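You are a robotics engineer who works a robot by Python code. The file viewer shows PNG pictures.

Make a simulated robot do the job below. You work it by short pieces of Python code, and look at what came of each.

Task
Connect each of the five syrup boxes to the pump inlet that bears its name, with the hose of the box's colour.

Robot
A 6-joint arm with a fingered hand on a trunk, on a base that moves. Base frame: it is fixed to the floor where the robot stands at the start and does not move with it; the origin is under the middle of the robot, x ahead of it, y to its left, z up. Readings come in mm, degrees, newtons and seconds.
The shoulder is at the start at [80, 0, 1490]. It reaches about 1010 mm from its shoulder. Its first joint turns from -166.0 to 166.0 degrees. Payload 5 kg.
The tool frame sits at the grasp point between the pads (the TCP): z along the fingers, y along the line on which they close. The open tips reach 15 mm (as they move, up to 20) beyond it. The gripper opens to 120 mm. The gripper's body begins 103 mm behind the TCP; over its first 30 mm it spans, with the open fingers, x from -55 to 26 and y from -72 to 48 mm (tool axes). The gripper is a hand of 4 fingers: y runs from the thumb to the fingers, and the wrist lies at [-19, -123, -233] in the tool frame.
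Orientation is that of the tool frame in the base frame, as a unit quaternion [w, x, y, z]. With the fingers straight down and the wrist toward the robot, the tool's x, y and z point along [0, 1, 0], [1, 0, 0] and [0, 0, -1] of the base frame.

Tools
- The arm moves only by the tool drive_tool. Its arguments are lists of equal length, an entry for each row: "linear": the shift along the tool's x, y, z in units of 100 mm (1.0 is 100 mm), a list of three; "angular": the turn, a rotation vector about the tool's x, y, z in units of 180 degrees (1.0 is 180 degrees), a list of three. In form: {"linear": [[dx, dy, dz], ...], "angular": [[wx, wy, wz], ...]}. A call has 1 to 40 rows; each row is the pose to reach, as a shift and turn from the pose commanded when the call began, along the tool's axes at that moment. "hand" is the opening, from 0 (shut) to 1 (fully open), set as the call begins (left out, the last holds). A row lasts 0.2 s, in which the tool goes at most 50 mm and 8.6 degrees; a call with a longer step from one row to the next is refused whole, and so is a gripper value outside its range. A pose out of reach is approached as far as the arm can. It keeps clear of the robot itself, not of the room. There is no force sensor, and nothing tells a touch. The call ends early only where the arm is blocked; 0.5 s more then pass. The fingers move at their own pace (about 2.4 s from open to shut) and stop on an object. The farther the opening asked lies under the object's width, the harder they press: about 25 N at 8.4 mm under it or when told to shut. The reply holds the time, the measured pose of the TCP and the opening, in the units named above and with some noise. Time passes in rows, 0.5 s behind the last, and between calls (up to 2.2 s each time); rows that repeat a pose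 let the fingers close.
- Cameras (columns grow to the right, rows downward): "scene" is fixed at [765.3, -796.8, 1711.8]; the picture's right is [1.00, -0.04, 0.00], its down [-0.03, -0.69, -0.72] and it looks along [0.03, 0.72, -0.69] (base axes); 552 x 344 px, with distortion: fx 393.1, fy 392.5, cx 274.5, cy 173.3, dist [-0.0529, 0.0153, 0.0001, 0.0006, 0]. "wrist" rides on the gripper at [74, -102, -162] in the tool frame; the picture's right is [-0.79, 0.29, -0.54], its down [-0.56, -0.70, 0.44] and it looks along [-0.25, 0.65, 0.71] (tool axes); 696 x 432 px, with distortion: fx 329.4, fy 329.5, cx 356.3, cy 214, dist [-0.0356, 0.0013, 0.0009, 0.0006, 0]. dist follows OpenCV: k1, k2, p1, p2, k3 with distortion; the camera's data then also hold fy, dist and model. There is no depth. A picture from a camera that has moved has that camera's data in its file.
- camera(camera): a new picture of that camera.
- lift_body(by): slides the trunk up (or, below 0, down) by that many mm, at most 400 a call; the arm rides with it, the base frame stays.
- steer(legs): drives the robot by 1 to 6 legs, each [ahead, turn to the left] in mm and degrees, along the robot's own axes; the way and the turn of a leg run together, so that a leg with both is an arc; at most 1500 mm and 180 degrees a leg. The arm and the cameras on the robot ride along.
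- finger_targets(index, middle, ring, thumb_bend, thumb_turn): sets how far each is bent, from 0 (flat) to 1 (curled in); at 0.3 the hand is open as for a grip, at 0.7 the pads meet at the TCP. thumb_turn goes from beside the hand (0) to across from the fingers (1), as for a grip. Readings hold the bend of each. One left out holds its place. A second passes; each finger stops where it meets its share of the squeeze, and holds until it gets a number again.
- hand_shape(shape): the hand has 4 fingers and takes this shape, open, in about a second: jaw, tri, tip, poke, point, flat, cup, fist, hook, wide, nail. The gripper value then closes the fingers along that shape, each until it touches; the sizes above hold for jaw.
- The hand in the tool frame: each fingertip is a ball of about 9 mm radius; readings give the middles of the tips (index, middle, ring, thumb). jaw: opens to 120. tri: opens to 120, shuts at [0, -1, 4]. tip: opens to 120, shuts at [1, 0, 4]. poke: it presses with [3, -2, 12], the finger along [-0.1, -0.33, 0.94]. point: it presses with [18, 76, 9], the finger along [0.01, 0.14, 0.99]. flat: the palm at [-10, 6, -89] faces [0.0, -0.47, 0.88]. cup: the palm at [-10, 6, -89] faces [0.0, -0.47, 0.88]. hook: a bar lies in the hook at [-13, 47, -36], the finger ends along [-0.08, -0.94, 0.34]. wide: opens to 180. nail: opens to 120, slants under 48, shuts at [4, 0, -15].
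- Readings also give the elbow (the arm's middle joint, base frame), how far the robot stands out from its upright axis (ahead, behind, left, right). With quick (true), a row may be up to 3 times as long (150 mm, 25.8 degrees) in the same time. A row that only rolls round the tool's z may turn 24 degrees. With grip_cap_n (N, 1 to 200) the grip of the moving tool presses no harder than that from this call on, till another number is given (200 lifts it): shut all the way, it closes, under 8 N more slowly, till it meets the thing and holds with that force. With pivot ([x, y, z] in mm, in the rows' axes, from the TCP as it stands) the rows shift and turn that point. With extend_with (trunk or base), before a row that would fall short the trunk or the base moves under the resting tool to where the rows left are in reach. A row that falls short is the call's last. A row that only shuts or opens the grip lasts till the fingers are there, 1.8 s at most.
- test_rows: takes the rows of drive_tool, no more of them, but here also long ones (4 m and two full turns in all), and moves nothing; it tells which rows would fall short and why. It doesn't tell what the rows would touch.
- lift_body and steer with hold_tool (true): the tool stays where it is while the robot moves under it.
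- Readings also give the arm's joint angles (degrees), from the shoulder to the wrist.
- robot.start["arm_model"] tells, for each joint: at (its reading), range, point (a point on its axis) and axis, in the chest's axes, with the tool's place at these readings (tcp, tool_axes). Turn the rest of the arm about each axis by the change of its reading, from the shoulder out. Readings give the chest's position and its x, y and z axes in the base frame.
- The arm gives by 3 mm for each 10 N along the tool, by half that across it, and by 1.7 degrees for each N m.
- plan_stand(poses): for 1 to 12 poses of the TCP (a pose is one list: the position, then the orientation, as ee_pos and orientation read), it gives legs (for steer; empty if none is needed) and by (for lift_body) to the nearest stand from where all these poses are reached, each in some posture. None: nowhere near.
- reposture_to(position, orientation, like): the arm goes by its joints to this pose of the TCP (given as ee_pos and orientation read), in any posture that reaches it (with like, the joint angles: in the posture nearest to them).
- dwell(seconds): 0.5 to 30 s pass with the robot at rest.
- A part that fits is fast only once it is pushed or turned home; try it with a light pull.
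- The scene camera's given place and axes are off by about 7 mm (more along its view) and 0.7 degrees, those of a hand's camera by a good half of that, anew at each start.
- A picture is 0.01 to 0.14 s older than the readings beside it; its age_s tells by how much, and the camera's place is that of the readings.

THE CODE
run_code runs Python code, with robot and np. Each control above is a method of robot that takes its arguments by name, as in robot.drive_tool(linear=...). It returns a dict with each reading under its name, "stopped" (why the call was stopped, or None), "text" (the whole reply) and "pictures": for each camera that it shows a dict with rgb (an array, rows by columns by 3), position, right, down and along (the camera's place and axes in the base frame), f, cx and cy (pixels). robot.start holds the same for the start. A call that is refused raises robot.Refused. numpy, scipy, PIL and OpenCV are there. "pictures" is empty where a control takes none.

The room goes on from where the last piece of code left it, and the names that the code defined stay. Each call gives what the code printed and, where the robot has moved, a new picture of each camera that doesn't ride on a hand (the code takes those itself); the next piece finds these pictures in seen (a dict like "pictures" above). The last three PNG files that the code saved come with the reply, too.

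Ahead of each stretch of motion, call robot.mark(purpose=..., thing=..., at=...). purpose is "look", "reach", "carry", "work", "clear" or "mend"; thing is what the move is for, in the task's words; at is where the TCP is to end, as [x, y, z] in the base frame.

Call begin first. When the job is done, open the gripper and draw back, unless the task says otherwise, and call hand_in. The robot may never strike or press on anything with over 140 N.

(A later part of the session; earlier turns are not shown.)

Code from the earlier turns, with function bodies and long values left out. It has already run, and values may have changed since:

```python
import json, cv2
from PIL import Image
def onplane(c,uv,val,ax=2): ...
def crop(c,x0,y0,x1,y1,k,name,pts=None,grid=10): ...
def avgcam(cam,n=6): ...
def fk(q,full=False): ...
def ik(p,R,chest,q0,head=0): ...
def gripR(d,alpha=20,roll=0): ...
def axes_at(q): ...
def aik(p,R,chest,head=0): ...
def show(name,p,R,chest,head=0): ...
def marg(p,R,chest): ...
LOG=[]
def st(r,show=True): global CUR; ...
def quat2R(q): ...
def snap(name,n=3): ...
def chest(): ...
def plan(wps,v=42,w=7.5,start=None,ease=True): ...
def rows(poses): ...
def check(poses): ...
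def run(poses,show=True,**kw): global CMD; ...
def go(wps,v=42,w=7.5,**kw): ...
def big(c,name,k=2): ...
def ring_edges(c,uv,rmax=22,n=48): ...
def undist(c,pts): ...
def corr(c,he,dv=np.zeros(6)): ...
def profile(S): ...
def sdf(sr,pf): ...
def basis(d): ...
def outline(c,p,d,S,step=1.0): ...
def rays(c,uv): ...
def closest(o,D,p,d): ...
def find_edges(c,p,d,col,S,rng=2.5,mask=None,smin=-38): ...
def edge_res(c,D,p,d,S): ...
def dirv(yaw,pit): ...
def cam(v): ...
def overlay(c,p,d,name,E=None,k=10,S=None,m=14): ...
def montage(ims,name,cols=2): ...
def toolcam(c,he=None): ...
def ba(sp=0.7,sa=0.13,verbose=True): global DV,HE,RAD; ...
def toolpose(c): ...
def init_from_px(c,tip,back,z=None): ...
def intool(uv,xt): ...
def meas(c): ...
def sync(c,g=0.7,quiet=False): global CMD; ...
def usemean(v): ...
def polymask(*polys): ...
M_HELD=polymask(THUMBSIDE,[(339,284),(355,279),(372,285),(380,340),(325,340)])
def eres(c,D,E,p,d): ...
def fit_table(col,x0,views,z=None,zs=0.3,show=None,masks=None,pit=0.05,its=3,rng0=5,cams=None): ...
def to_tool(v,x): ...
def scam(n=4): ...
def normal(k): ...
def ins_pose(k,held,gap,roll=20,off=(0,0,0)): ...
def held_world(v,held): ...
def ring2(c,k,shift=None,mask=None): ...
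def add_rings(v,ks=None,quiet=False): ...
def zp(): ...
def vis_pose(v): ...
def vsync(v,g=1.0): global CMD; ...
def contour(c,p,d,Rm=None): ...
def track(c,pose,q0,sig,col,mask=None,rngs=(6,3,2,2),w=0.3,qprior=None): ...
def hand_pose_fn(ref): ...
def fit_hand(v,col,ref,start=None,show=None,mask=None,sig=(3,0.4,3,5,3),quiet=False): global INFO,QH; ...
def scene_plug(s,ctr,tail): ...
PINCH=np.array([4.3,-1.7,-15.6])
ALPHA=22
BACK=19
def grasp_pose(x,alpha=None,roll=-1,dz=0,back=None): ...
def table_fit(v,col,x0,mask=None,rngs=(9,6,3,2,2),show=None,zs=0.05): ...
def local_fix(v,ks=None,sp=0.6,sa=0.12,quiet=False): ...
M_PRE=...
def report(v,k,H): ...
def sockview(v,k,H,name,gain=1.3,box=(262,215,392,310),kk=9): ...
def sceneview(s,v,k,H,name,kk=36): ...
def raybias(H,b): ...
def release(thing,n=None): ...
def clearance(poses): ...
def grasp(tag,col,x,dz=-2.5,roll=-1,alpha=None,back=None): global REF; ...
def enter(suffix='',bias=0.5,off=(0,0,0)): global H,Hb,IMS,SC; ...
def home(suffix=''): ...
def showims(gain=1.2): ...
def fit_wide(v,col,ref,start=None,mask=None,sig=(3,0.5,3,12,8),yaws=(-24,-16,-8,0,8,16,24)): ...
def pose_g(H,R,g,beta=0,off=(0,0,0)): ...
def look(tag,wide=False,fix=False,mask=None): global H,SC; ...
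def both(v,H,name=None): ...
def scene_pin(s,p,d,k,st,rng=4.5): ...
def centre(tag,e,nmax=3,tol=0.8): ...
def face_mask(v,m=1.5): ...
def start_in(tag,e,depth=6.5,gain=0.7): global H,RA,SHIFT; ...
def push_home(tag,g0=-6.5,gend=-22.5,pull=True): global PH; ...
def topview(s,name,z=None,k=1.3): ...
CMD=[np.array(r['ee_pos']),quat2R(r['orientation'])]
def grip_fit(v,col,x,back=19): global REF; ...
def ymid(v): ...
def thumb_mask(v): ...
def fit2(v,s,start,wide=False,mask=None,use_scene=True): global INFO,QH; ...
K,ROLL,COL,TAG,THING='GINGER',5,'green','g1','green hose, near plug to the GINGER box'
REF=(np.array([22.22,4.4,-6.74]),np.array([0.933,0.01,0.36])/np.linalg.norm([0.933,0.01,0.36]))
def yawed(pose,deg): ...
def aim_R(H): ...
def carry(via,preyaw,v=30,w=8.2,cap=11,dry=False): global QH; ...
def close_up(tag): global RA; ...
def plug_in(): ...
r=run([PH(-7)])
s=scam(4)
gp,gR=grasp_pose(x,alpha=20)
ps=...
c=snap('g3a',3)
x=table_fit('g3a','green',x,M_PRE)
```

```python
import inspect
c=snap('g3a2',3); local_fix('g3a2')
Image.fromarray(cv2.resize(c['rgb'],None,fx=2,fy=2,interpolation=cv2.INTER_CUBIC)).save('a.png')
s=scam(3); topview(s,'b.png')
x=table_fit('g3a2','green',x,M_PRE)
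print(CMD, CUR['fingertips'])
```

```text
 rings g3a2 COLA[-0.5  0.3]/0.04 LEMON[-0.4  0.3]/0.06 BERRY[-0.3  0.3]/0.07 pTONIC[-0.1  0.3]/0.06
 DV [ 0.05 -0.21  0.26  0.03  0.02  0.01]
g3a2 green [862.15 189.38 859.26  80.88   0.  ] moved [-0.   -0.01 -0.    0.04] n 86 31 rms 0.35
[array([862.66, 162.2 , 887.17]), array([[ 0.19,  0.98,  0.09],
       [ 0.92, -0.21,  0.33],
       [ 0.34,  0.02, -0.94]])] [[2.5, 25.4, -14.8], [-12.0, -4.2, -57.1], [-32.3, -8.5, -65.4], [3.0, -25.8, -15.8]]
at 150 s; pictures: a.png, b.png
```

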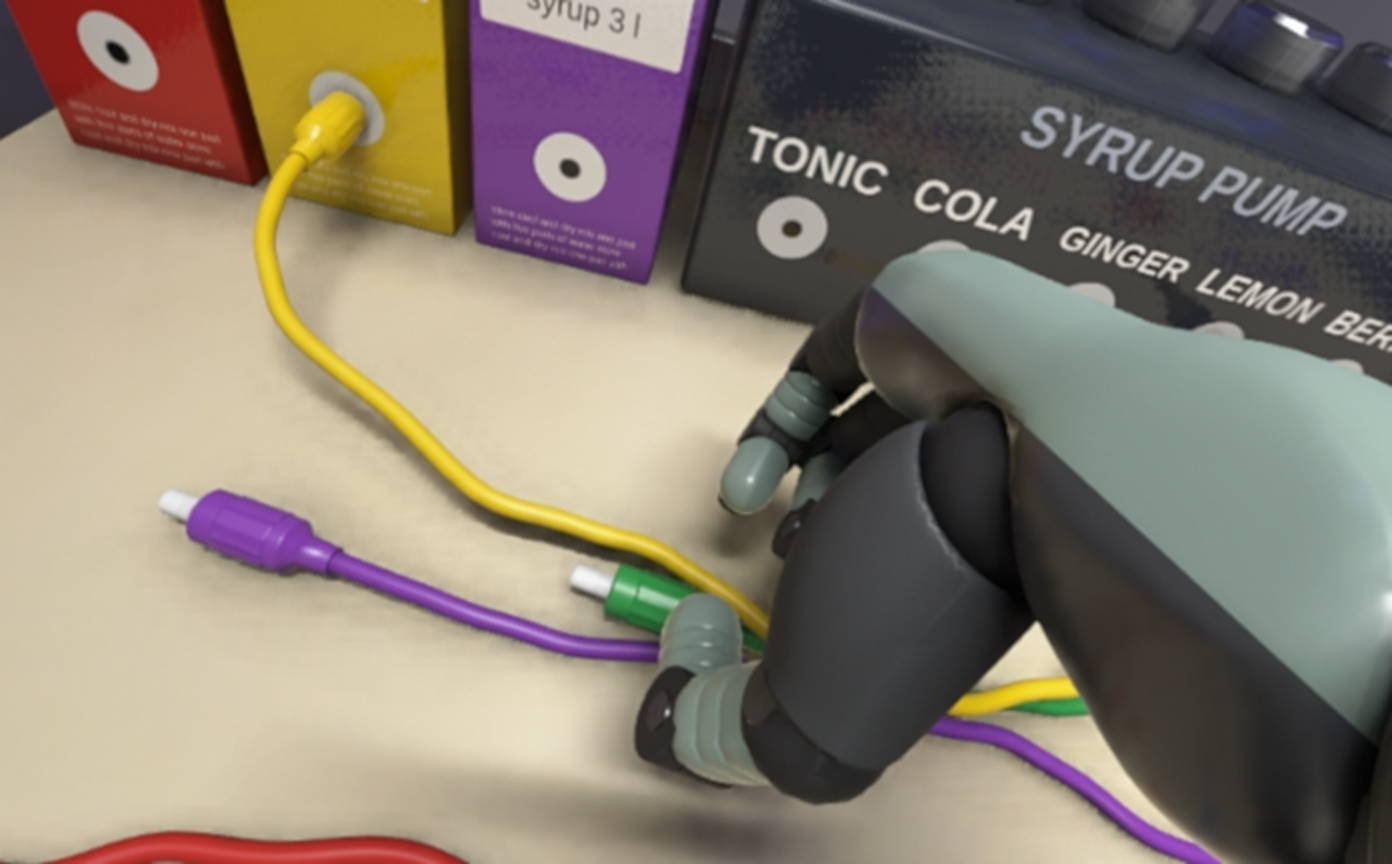

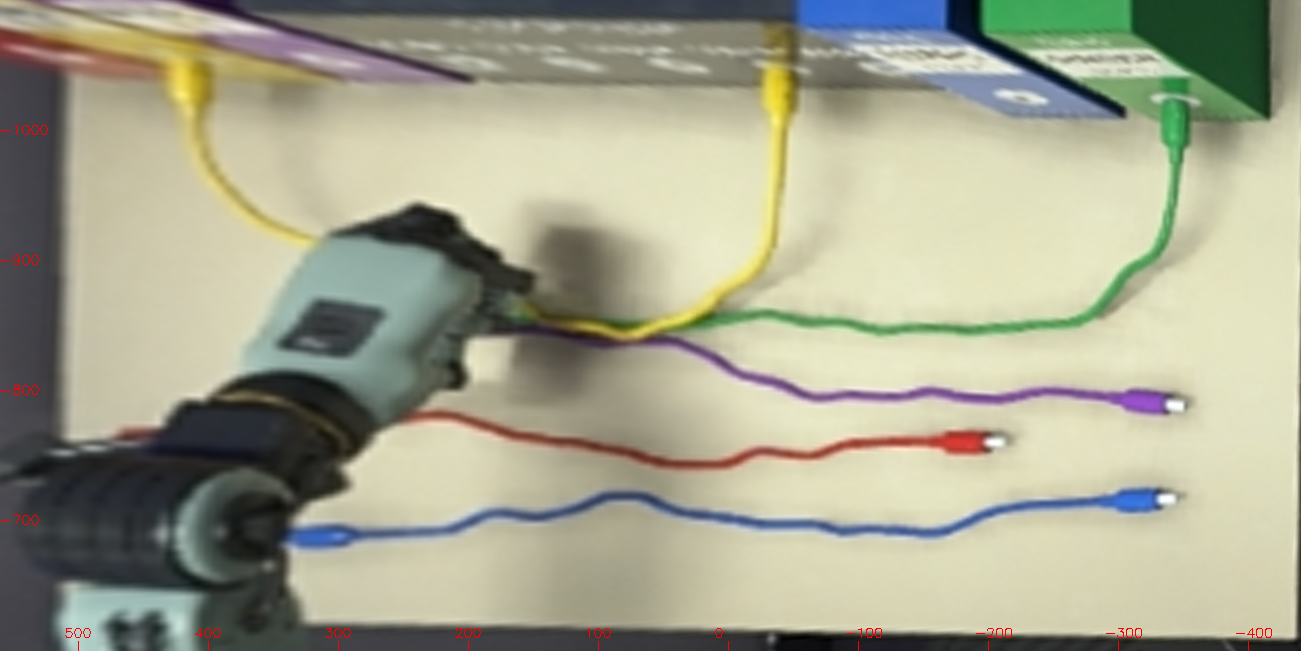

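```python
c=cam('g3a2'); d=dirv(x[3],0); a=np.cross(d,[0,0,1.])
print('lat axis',a)
for nm,pts,hs in (('yellow',[(400,420),(450,472),(500,505),(560,520),(640,545),(700,580),(760,625)],[6,4,4,5,8,10,12]),('purple',[(340,562),(400,588),(450,606),(500,625),(580,647),(650,651)],[5,3.5,3.5,3.5,3.5,3.5])):
    for p,h in zip(pts,hs):
        P=onplane(c,(np.array(p)-0.5)/2,850.2+h); print(nm,p,P.round(1),'along',((P-x[:3])@d).round(1),'lat',((P-x[:3])@a).round(1))
print(PINCH,BACK,ALPHA)
gp,gR=grasp_pose(x,alpha=21,roll=-1,dz=0); print(gp,gR)
for t in ([2.5,25.4,-14.8],[3,-25.8,-15.8],[4,9,-15],[4,-9,-15]):
    P=gp+gR@np.array(t); print(P,((P-x[:3])@d).round(1),((P-x[:3])@a).round(1),P[2]-850.2)
for r in LOG[-60:]:
    print(r['time'],r['gripper_width'],r['fingertips'][0],r['fingertips'][3])
```

```text
lat axis [ 0.99 -0.16  0.  ]
yellow (400, 420) [914.4 279.7 856.2] along 97.5 lat 37.3
yellow (450, 472) [897.5 255.4 854.2] along 70.8 lat 24.5
yellow (500, 505) [888.1 234.3 854.2] along 48.5 lat 18.5
yellow (560, 520) [886.3 212.2 855.2] along 26.4 lat 20.2
yellow (640, 545) [880.9 182.5 858.2] along -3.9 lat 19.6
yellow (700, 580) [870.6 159.9 860.2] along -27.8 lat 13.1
yellow (760, 625) [857.2 138.2 862.2] along -51.3 lat 3.2
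purple (340, 562) [854.8 275.9 855.2] along 84.3 lat -20.9
purple (400, 588) [850.7 255.5 853.7] along 63.5 lat -21.7
purple (450, 606) [847.9 238.7 853.7] along 46.4 lat -21.8
purple (500, 625) [844.8 221.8 853.7] along 29.2 lat -22.3
purple (580, 647) [842.4 195.5 853.7] along 2.9 lat -20.5
purple (650, 651) [845.2 172.9 853.7] along -19.0 lat -14.1
[  4.3  -1.7 -15.6] 19 22
[861.34 171.86 843.19] [[ 0.14  0.99  0.07]
 [ 0.92 -0.16  0.35]
 [ 0.36  0.02 -0.93]]
[885.69 164.94 858.34] -20.4 27.1 8.143862047131165
[835.14 173.17 858.56] -20.3 -24.1 8.36289375940396
[869.7  168.85 858.78] -19.1 10.7 8.581800281651113
[851.93 171.71 858.47] -19.1 -7.3 8.26765696578002
11.3 46.2 [-0.3, 32.8, 5.5] [-0.1, -33.3, 2.8]
13.3 46.2 [-0.3, 32.8, 5.5] [-0.1, -33.3, 2.8]
15.0 46.2 [-0.3, 32.8, 5.5] [-0.1, -33.3, 2.8]
16.6 37.8 [0.0, 28.2, 4.4] [-0.2, -28.8, 2.4]
17.9 38.9 [0.0, 28.2, 4.4] [0.5, -30.8, 2.8]
19.6 10.3 [1.7, 9.6, 5.3] [2.2, -19.6, 5.0]
21.1 7.6 [4.3, 10.4, 5.1] [1.0, -18.1, 4.3]
23.4 8.0 [1.6, 11.4, 4.6] [2.8, -18.8, 4.6]
27.0 113.6 [0.4, 62.8, 5.2] [0.4, -67.0, 3.2]
28.9 37.0 [3.7, 25.6, -15.2] [2.0, -29.1, -16.6]
30.4 31.9 [4.1, 24.4, -14.0] [3.1, -25.9, -17.1]
31.1 21.4 [5.2, 16.7, -15.1] [4.3, -20.6, -16.7]
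34.3 10.8 [4.5, 12.6, -14.3] [2.9, -19.4, -17.2]
36.7 10.9 [4.5, 12.6, -14.3] [4.0, -18.2, -16.4]
37.8 10.9 [4.5, 12.6, -14.3] [4.0, -18.2, -16.4]
46.9 9.3 [4.5, 12.6, -14.3] [2.6, -18.3, -17.0]
47.8 9.1 [5.1, 12.1, -13.9] [4.5, -18.5, -16.1]
50.0 9.6 [4.9, 12.6, -14.3] [2.8, -17.8, -16.0]
59.3 10.4 [4.9, 12.6, -14.3] [3.3, -18.9, -16.9]
62.5 8.3 [6.2, 8.9, -15.6] [3.6, -14.6, -18.1]
66.1 30.4 [3.9, 23.5, -14.4] [3.4, -26.4, -15.8]
67.3 30.5 [3.9, 23.5, -14.4] [3.5, -25.7, -16.9]
68.4 14.4 [5.3, 14.3, -13.4] [2.5, -20.2, -17.2]
71.8 10.8 [4.7, 13.3, -14.3] [3.3, -18.8, -16.8]
73.7 10.8 [4.7, 13.3, -14.3] [3.2, -18.8, -15.2]
78.4 9.9 [4.7, 13.3, -14.3] [3.0, -19.1, -16.5]
79.7 8.8 [4.8, 12.9, -13.5] [0.3, -16.4, -16.7]
81.0 8.2 [5.5, 12.5, -14.1] [1.1, -17.0, -16.7]
82.3 8.3 [5.5, 12.5, -14.1] [4.8, -19.0, -16.2]
83.9 32.7 [2.7, 24.4, -15.1] [2.4, -26.8, -15.4]
87.4 32.7 [2.8, 26.3, -15.1] [2.4, -26.8, -15.4]
88.5 32.9 [3.2, 24.8, -15.9] [3.1, -25.7, -17.3]
89.2 21.2 [4.0, 16.8, -14.2] [3.4, -22.3, -17.1]
92.5 10.7 [5.2, 12.8, -15.8] [4.4, -18.6, -17.4]
95.3 9.5 [4.4, 12.1, -13.8] [3.9, -19.0, -16.1]
100.1 9.5 [4.8, 13.2, -13.6] [3.9, -19.0, -16.1]
101.8 9.6 [4.8, 13.2, -13.6] [3.9, -19.0, -16.1]
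103.3 9.7 [4.8, 13.2, -13.6] [3.9, -19.0, -16.1]
106.1 7.8 [5.4, 13.0, -13.2] [3.6, -18.0, -16.0]
107.5 5.5 [5.4, 11.9, -13.4] [1.6, -16.6, -15.4]
108.6 6.3 [5.1, 11.3, -12.7] [4.4, -17.9, -16.2]
110.2 32.9 [3.1, 26.4, -14.2] [3.0, -25.5, -16.3]
111.5 32.7 [3.1, 26.4, -14.2] [2.3, -26.4, -16.2]
114.6 31.1 [2.4, 24.7, -14.2] [3.1, -24.6, -17.0]
115.7 32.0 [3.9, 23.2, -14.5] [3.1, -24.6, -17.0]
121.2 27.2 [4.3, 23.4, -16.8] [3.3, -16.0, -17.9]
123.1 22.8 [4.2, 24.3, -16.3] [3.4, -13.3, -16.8]
124.7 8.4 [4.3, 11.2, -14.6] [3.1, -17.5, -17.1]
127.5 31.5 [2.5, 25.8, -15.0] [2.9, -25.9, -15.6]
128.6 25.3 [4.2, 22.9, -15.4] [2.2, -22.1, -16.9]
130.9 18.7 [4.2, 20.2, -14.8] [3.3, -12.8, -18.2]
132.0 16.0 [3.8, 18.2, -15.6] [3.3, -12.8, -18.2]
135.7 14.3 [4.3, 18.5, -14.9] [3.1, -13.0, -16.8]
138.1 14.5 [4.3, 18.5, -14.9] [3.1, -13.0, -16.8]
140.5 14.2 [4.3, 18.5, -14.9] [1.7, -12.9, -17.3]
142.2 14.0 [4.3, 18.5, -14.9] [-0.9, -11.7, -19.1]
143.3 13.9 [4.3, 18.5, -14.9] [1.7, -12.6, -17.3]
144.0 14.3 [5.3, 18.3, -15.4] [2.8, -14.1, -16.7]
146.1 32.4 [2.5, 25.4, -14.8] [3.0, -25.8, -15.8]
149.9 32.3 [2.5, 25.4, -14.8] [3.0, -25.8, -15.8]
at 150 s; pictures: none, as the robot has not moved
```

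```python
vsync('g3a2',0.7)
gp,gR=grasp_pose(x,alpha=21,roll=-1,dz=0); ent=gp+53*d-2.5*a
robot.mark(purpose='reach',thing='green hose plug',at=gp.round().tolist())
ps=plan([(ent+[0,0,26]-6*d,gR),(ent+[0,0,12],gR),(ent+[0,0,1.2],gR)],v=16); check(ps)
r=run(ps,hand=0.0,grip_cap_n=8)
c=snap('g3w',1); local_fix('g3w')
Image.fromarray(cv2.resize(c['rgb'][180:400,200:520],None,fx=4,fy=4,interpolation=cv2.INTER_CUBIC)).save('a.png')
p,R=vis_pose('g3w')
for t in (r['fingertips'][0],r['fingertips'][3]):
    P=p+R@np.array(t); print(P,((P-x[:3])@d).round(1),((P-x[:3])@a).round(1),P[2]-850.2)
```

```text
vsync [-3.2   0.33 -0.27] [ 0.25 -0.16  0.28]
7 rows; q min [ 36.  -9. 109.  14. -67.   8.] max [ 44.  -9. 116.  16. -59.  12.] end [ 36.  -9. 109.  14. -59.  12.]
t 151.8 stopped None ee [867.4 224.2 848.7] err [ 0.13 -0.39  4.31] [-0.44 -0.5   0.01] w 0.0 tips [6.2, 5.0, -15.9] [3.6, -8.9, -15.3] q [35.3, -9.5, 0.0, 109.3, 13.1, -58.6, 12.1] chest z 1444.5
 rings g3w LEMON[0.1 0.5]/0.07 BERRY[-0.2  0.4]/0.06 pTONIC[-0.1  0.2]/0.05 (pCOLA no 0.04 31)
 DV [ 0.09 -0.07 -0.21  0.03 -0.02  0.03]
[871.32 224.03 865.67] 35.7 3.6 15.472422401583685
[857.29 224.04 863.81] 33.5 -10.3 13.606942152244073
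at 152 s; pictures: scene, a.png
```

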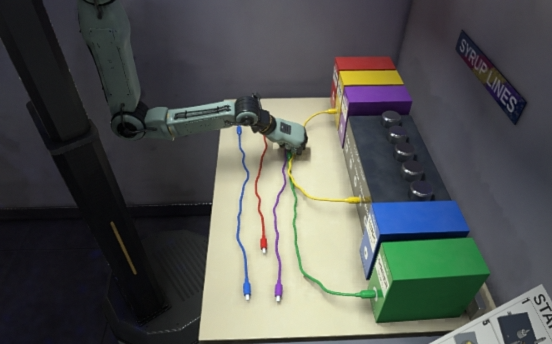

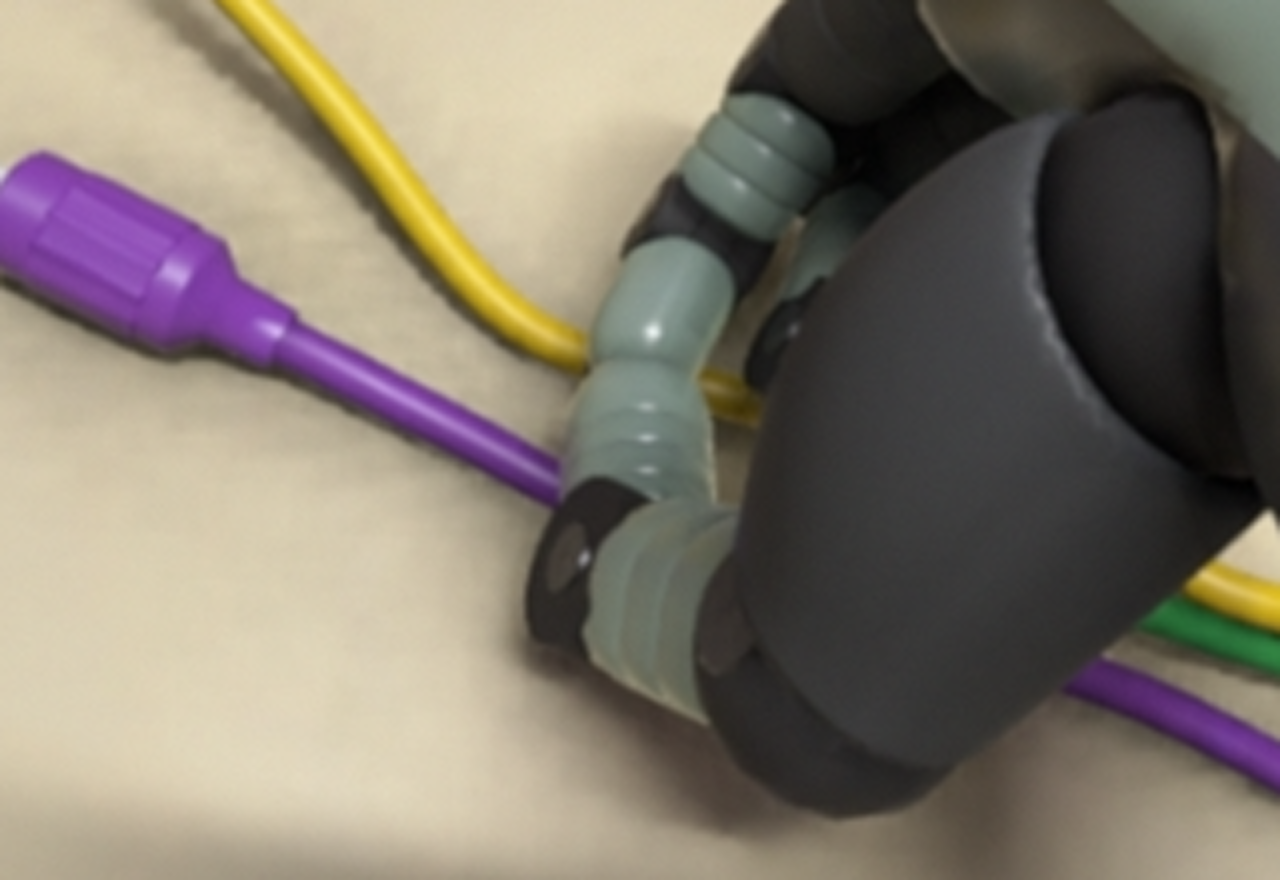

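```python
p0=CMD[0].copy()
g2=gp-0.5*a+[0,0,5.2]
ps=[(p0+[0,0,2.6]+2*a,gR),(p0+[0,0,2.8]+3*a,gR),(p0+[0,0,3.6]+2.5*a-5*d,gR)]
ps+=plan([(g2,gR)],v=15,start=ps[-1]); check(ps)
r=run(ps,hand=0.225,grip_cap_n=25)
c=snap('g3x',1); local_fix('g3x')
Image.fromarray(cv2.resize(c['rgb'][180:400,200:520],None,fx=4,fy=4,interpolation=cv2.INTER_CUBIC)).save('a.png')
x2=table_fit('g3x','green',x,M_HELD,show='b.png')
p,R=vis_pose('g3x'); d2=dirv(x2[3],0); a2=np.cross(d2,[0,0,1.])
for t in (r['fingertips'][0],r['fingertips'][3]):
    P=p+R@np.array(t); print(P,((P-x2[:3])@d2).round(1),((P-x2[:3])@a2).round(1),P[2]-850.2)
```

```text
8 rows; q min [ 36.  -9. 109.  14. -62.   2.] max [ 45.  -9. 109.  20. -59.  12.] end [ 45.  -9. 109.  20. -62.   2.]
t 154.1 stopped None ee [858.9 171.3 849.1] err [-1.95 -0.64  0.71] [-0.33 -0.08 -0.08] w 28.7 tips [4.5, 21.9, -14.3] [3.2, -25.3, -18.2] q [45.2, -9.7, 0.0, 109.7, 20.0, -62.0, 1.5] chest z 1444.4
 rings g3x BERRY[-0.4  0.4]/0.06 pTONIC[-0.2  0.3]/0.06 pCOLA[0.1 0.4]/0.05 (pGINGER no 0.04 34)
 DV [ 0.26 -0.38  0.47  0.03 -0.01  0.02]
g3x green [862.85 189.77 859.26  81.19   0.  ] moved [0.71 0.4  0.   0.31] n 1 0 rms 0.01
[881.29 166.99 864.45] -19.7 21.7 14.252127061065153
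[834.23 172.01 866.68] -21.9 -25.6 16.47679643278491
at 154 s; pictures: scene, a.png, b.png
```

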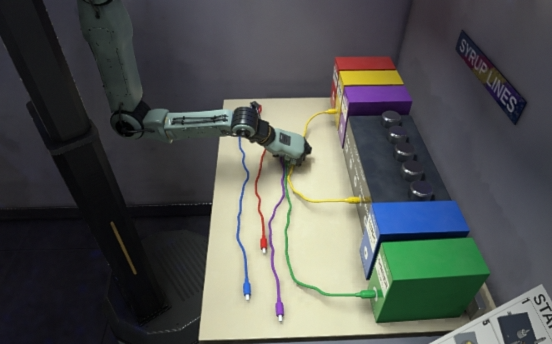

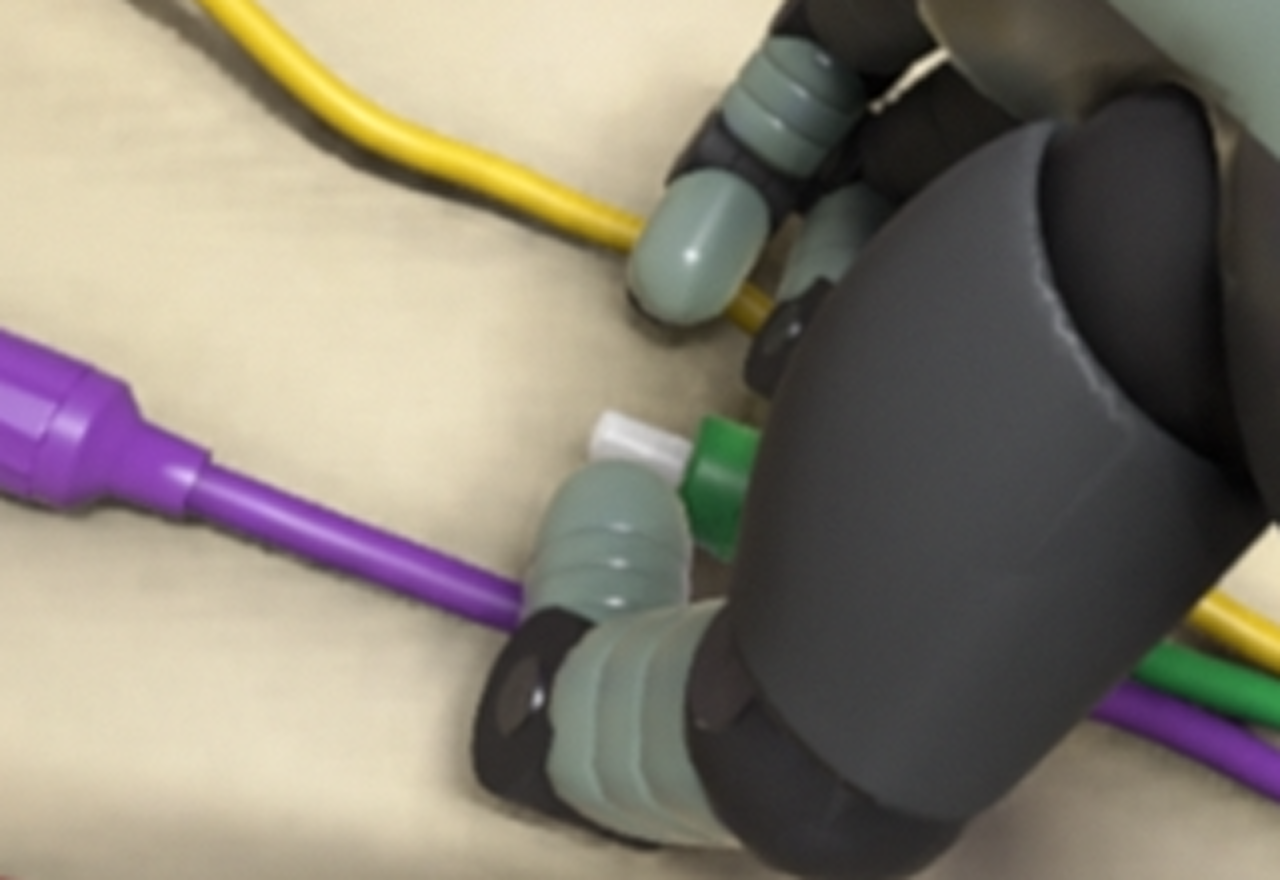

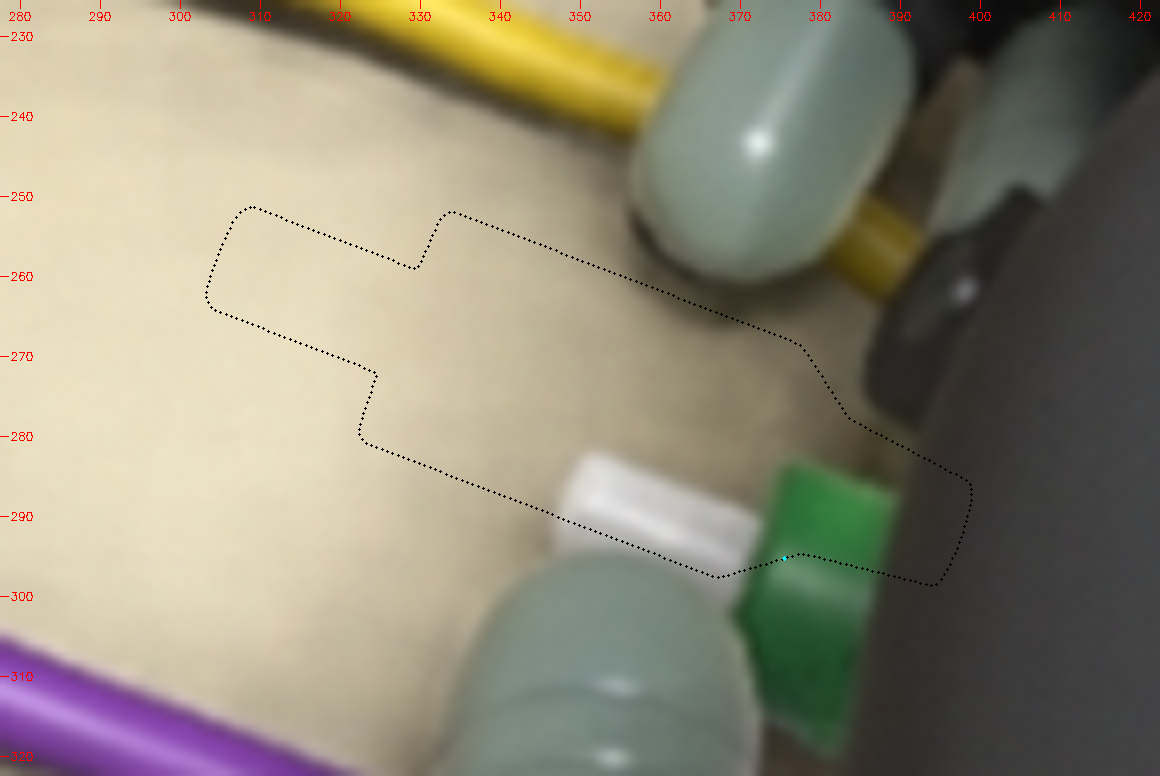

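```python
c=snap('g3y',3); local_fix('g3y'); cc=cam('g3y')
P=onplane(cc,(372,299),zp()); print(P)
x3=table_fit('g3y','green',np.r_[P,80,0],None,rngs=(4,3,2,2),show='b.png')
p,R=vis_pose('g3y'); d3=dirv(x3[3],0); a3=np.cross(d3,[0,0,1.])
for t in (CUR['fingertips'][0],CUR['fingertips'][3]):
    P=p+R@np.array(t); print(P,((P-x3[:3])@d3).round(1),((P-x3[:3])@a3).round(1),P[2]-850.2)
for nm,pts in (('yellow',[(380,130),(500,178),(620,230),(750,305),(1240,630)]),('purple',[(220,490),(380,550),(510,600),(1150,710)]),('green',[(1200,680)])):
    for q_ in pts:
        P=onplane(cc,(np.array(q_)-1.5)/4+[200,180],854); print(nm,q_,P.round(1),'along',((P-x3[:3])@d3).round(1),'lat',((P-x3[:3])@a3).round(1))
Image.fromarray(cv2.resize(c['rgb'],None,fx=2,fy=2,interpolation=cv2.INTER_CUBIC)).save('a.png')
s=scam(3); topview(s,'c.png')
```

```text
rings g3y BERRY[-0.3  0.4]/0.06 pTONIC[-0.1  0.4]/0.05 pCOLA[0.3 0.5]/0.05 (pGINGER no 0.04 34)
 DV [ 0.2  -0.4   0.49  0.03 -0.02  0.01]
[848.36 161.18 859.26]
g3y green [849.33 162.06 859.26  77.9    0.  ] moved [ 0.97  0.88  0.   -2.1 ] n 42 21 rms 0.35
[881.34 167.06 864.42] 11.6 30.2 14.219297145471046
[834.28 172.06 866.65] 6.6 -16.8 16.452204239045727
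yellow (380, 130) [901.1 219.1 854. ] along 66.6 lat 38.6
yellow (500, 178) [897.3 197.6 854. ] along 44.8 lat 39.5
yellow (620, 230) [892.8 176.2 854. ] along 22.9 lat 39.6
yellow (750, 305) [884.2 152.9 854. ] along -1.6 lat 36.0
yellow (1240, 630) [846.9  72.4 854. ] along -88.2 lat 16.4
purple (220, 490) [833.4 223.7 854. ] along 56.9 lat -28.5
purple (380, 550) [830.2 201.  854. ] along 34.1 lat -26.8
purple (510, 600) [827.5 182.6 854. ] along 15.5 lat -25.7
purple (1150, 710) [831.6  89.5 854. ] along -74.7 lat -2.1
green (1200, 680) [837.6  80.6 854. ] along -82.1 lat 5.6
at 154 s; pictures: b.png, a.png, c.png
```

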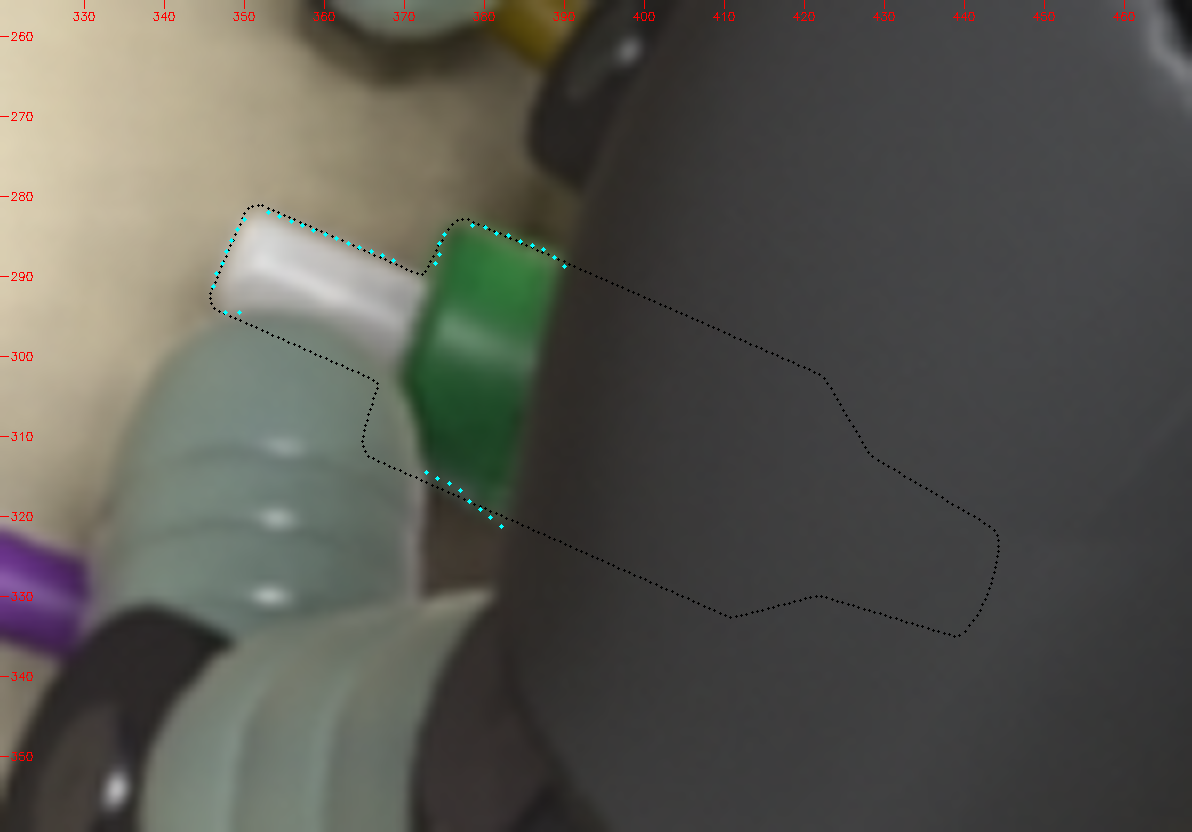

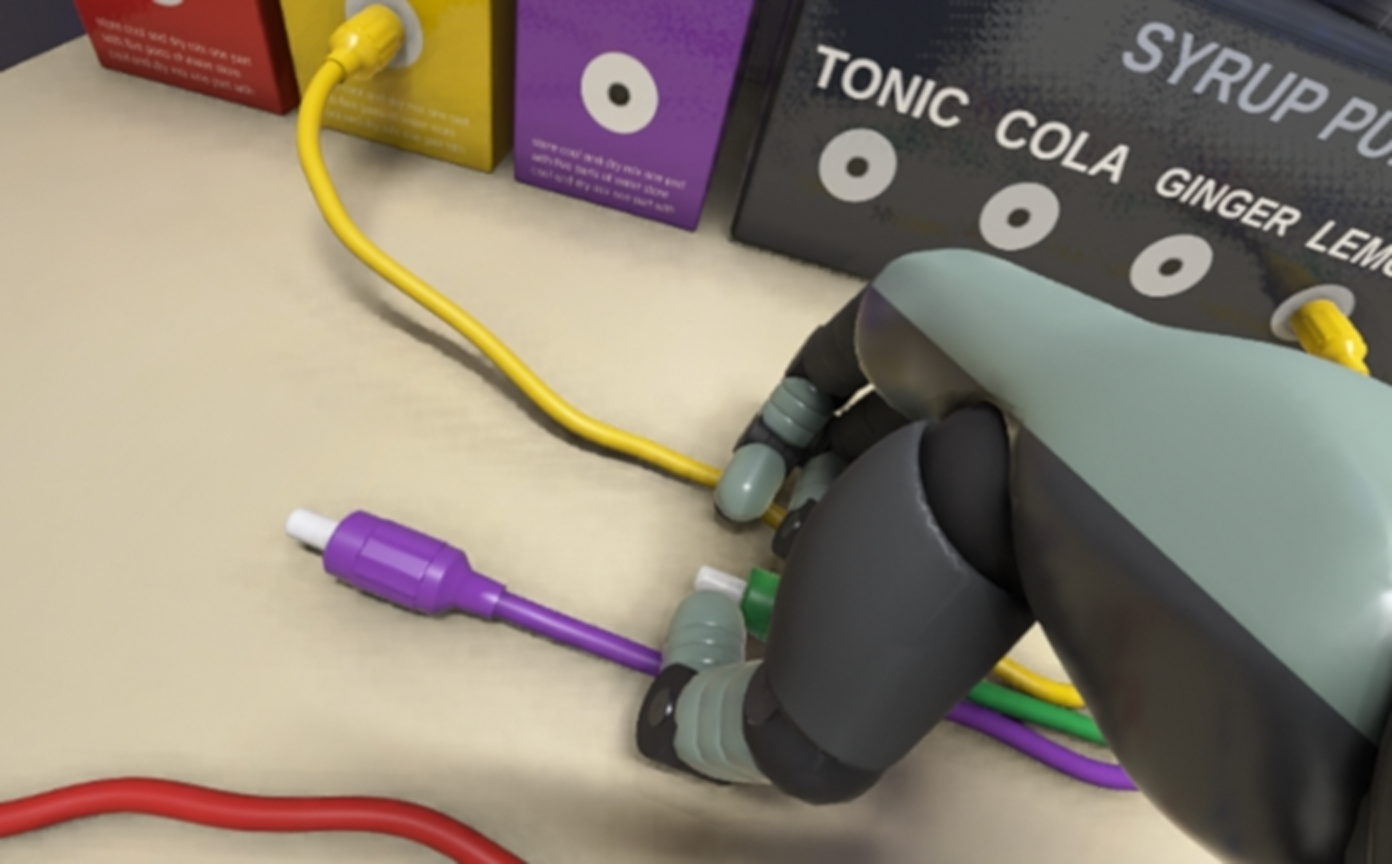

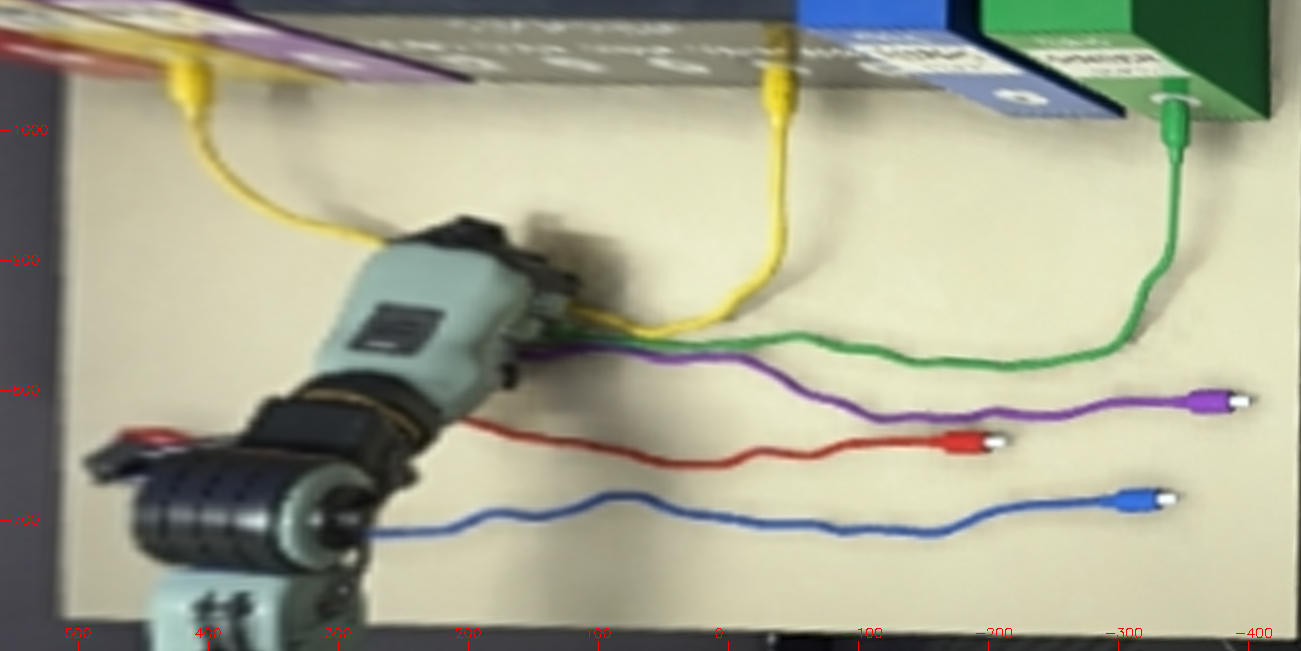

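```python
vsync('g3y',0.5)
gp,gR3=grasp_pose(x3,alpha=21,roll=-1,dz=0); p0,R0=CMD
robot.mark(purpose='reach',thing='green hose plug',at=gp.round().tolist())
print(p0,gp)
ps=[(p0-3*a3+[0,0,-0.5],R0),(p0-7*a3+[0,0,-0.5],R0),(p0-9*a3+[0,0,-0.5],R0),(p0-9*a3+[0,0,7],R0)]
ps+=plan([(gp-1.5*a3+[0,0,12.5],gR3)],v=15,start=ps[-1]); check(ps)
r=run(ps,hand=0.36,grip_cap_n=25)
def view_grasp(tag,col,x,pts=None):
    c=snap(tag,1); local_fix(tag)
    Image.fromarray(cv2.resize(c['rgb'][180:400,200:520],None,fx=4,fy=4,interpolation=cv2.INTER_CUBIC)).save('b.png')
    x2=grip_fit(tag,col,x)
    p,R=vis_pose(tag); d2=dirv(x2[3],0); a2=np.cross(d2,[0,0,1.])
    for t in (CUR['fingertips'][0],CUR['fingertips'][3]):
        P=p+R@np.array(t); print(P,'along',((P-x2[:3])@d2).round(1),'lat',((P-x2[:3])@a2).round(1),'h',(P[2]-850.2).round(1))
    return x2
x4=view_grasp('g3z','green',x3)
```

```text
vsync [-0.69 -0.61  0.62] [-0.39 -0.1  -0.1 ]
[860.5  171.63 848.7 ] [847.61 144.61 843.19]
7 rows; q min [ 45. -11. 110.  20. -63.   0.] max [ 50. -10. 112.  21. -62.   2.] end [ 50. -11. 112.  21. -63.   0.]
t 156.3 stopped None ee [846.  145.7 854.3] err [-0.15  0.78 -1.39] [ 0.25 -0.09  0.01] w 43.6 tips [3.0, 30.7, -15.3] [2.8, -32.2, -17.0] q [49.8, -11.3, 0.0, 112.2, 21.4, -63.5, 0.3] chest z 1444.4
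 rings g3z BERRY[-0.9  0.8]/0.06 pTONIC[-0.7  0.8]/0.06 pCOLA[-0.6  0.9]/0.05 pGINGER[-0.4  0.9]/0.07 pLEMON[-0.2  0.9]/0.08
 DV [ 0.66 -0.55  0.47  0.07  0.   -0.01]
g3z green [841.52 162.71 859.26  83.9    0.  ] moved [-0.01  0.   -0.    0.04] n 80 31 rms 0.31
REF (array([16.86, -8.73,  2.02]), array([ 0.93, -0.1 ,  0.36])) pinch [-0.76 -6.75 -4.8 ]
[875.84 135.73 871.13] along -23.2 lat 37.0 h 20.9
[814.15 148.12 871.44] along -17.4 lat -25.7 h 21.2
at 156 s; pictures: scene, b.png, a.png
```

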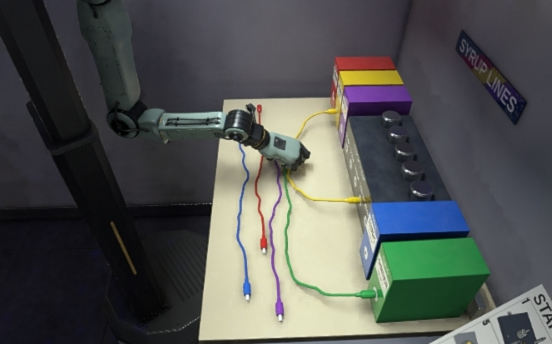

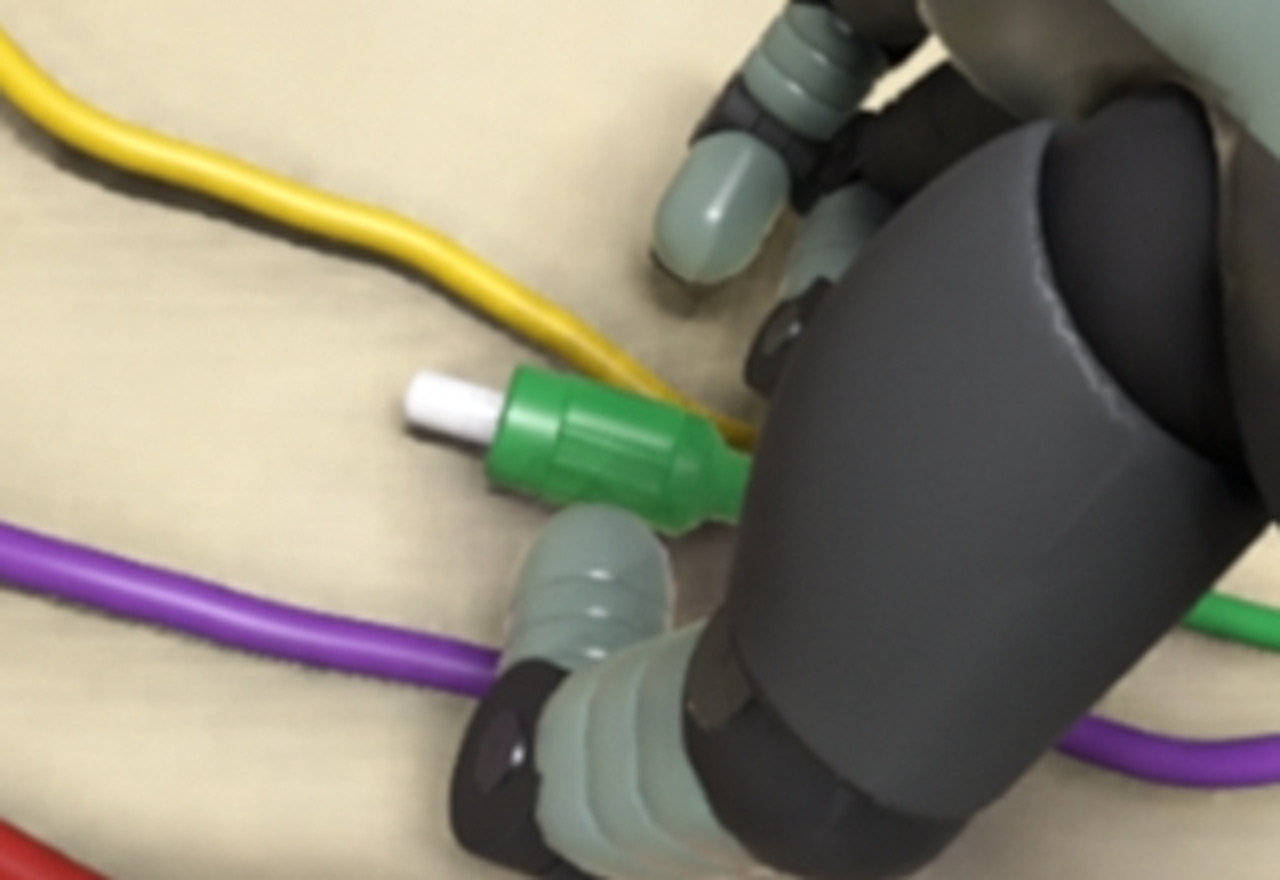

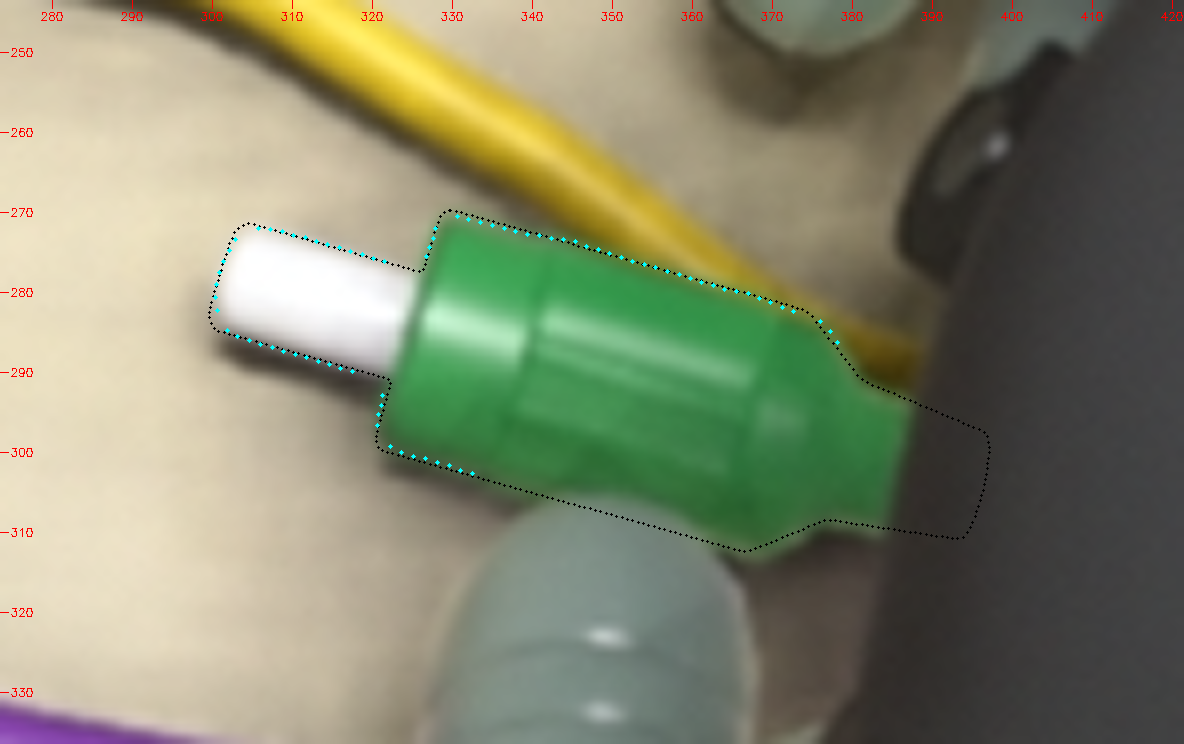

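```python
vsync('g3z',0.7)
gp,gR4=grasp_pose(x4,alpha=21,roll=-2,dz=0,back=17.5); print(CMD[0],gp)
ps=[(gp+[0,0,12.5],gR4),(gp+[0,0,11.5],gR4),(gp+[0,0,8.5],gR4),(gp+[0,0,6.0],gR4)]; check(ps)
r=run(ps,hand=0.175,grip_cap_n=6)
r=run([tuple(CMD)],hand=0.0,grip_cap_n=9)
x5=view_grasp('g3b','green',x4)
```

```text
vsync [ 0.55 -0.13 -0.49] [ 0.24 -0.15  0.02]
[846.53 144.83 855.34] [842.08 146.64 843.23]
4 rows; q min [ 52. -11. 110.  27. -66.  -9.] max [ 52. -11. 111.  27. -65.  -8.] end [ 52. -11. 110.  27. -65.  -9.]
t 157.6 stopped None ee [841.8 146.2 850.4] err [-0.28 -0.44  1.17] [-0.16  0.13  0.22] w 23.8 tips [3.5, 19.7, -14.3] [3.1, -21.9, -15.4] q [51.9, -10.7, 0.0, 110.4, 26.7, -64.9, -8.9] chest z 1444.5
t 159.5 stopped None ee [841.8 146.2 850.7] err [-0.28 -0.44  1.47] [-0.09  0.04  0.21] w 9.0 tips [4.9, 10.7, -13.9] [3.0, -18.5, -15.5] q [51.9, -10.8, 0.0, 110.5, 26.7, -64.8, -8.9] chest z 1444.4
 rings g3b BERRY[0.2 0.1]/0.05 pTONIC[0.4 0.1]/0.06 pCOLA[0.6 0.1]/0.06 pGINGER[0.7 0.2]/0.04
 DV [-0.05 -0.26  0.37  0.01 -0.04 -0.  ]
g3b green [839.12 163.71 859.26  83.8    0.  ] moved [ 0.    0.01 -0.    0.01] n 78 31 rms 0.32
REF (array([19.01, -4.21, -2.61]), array([0.93, 0.01, 0.36])) pinch [ 1.27 -4.31 -9.4 ]
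[851.98 145.08 865.27] along -17.1 lat 14.8 h 15.1
[822.68 145.75 865.08] along -19.6 lat -14.4 h 14.9
at 159 s; pictures: scene, b.png, a.png
```

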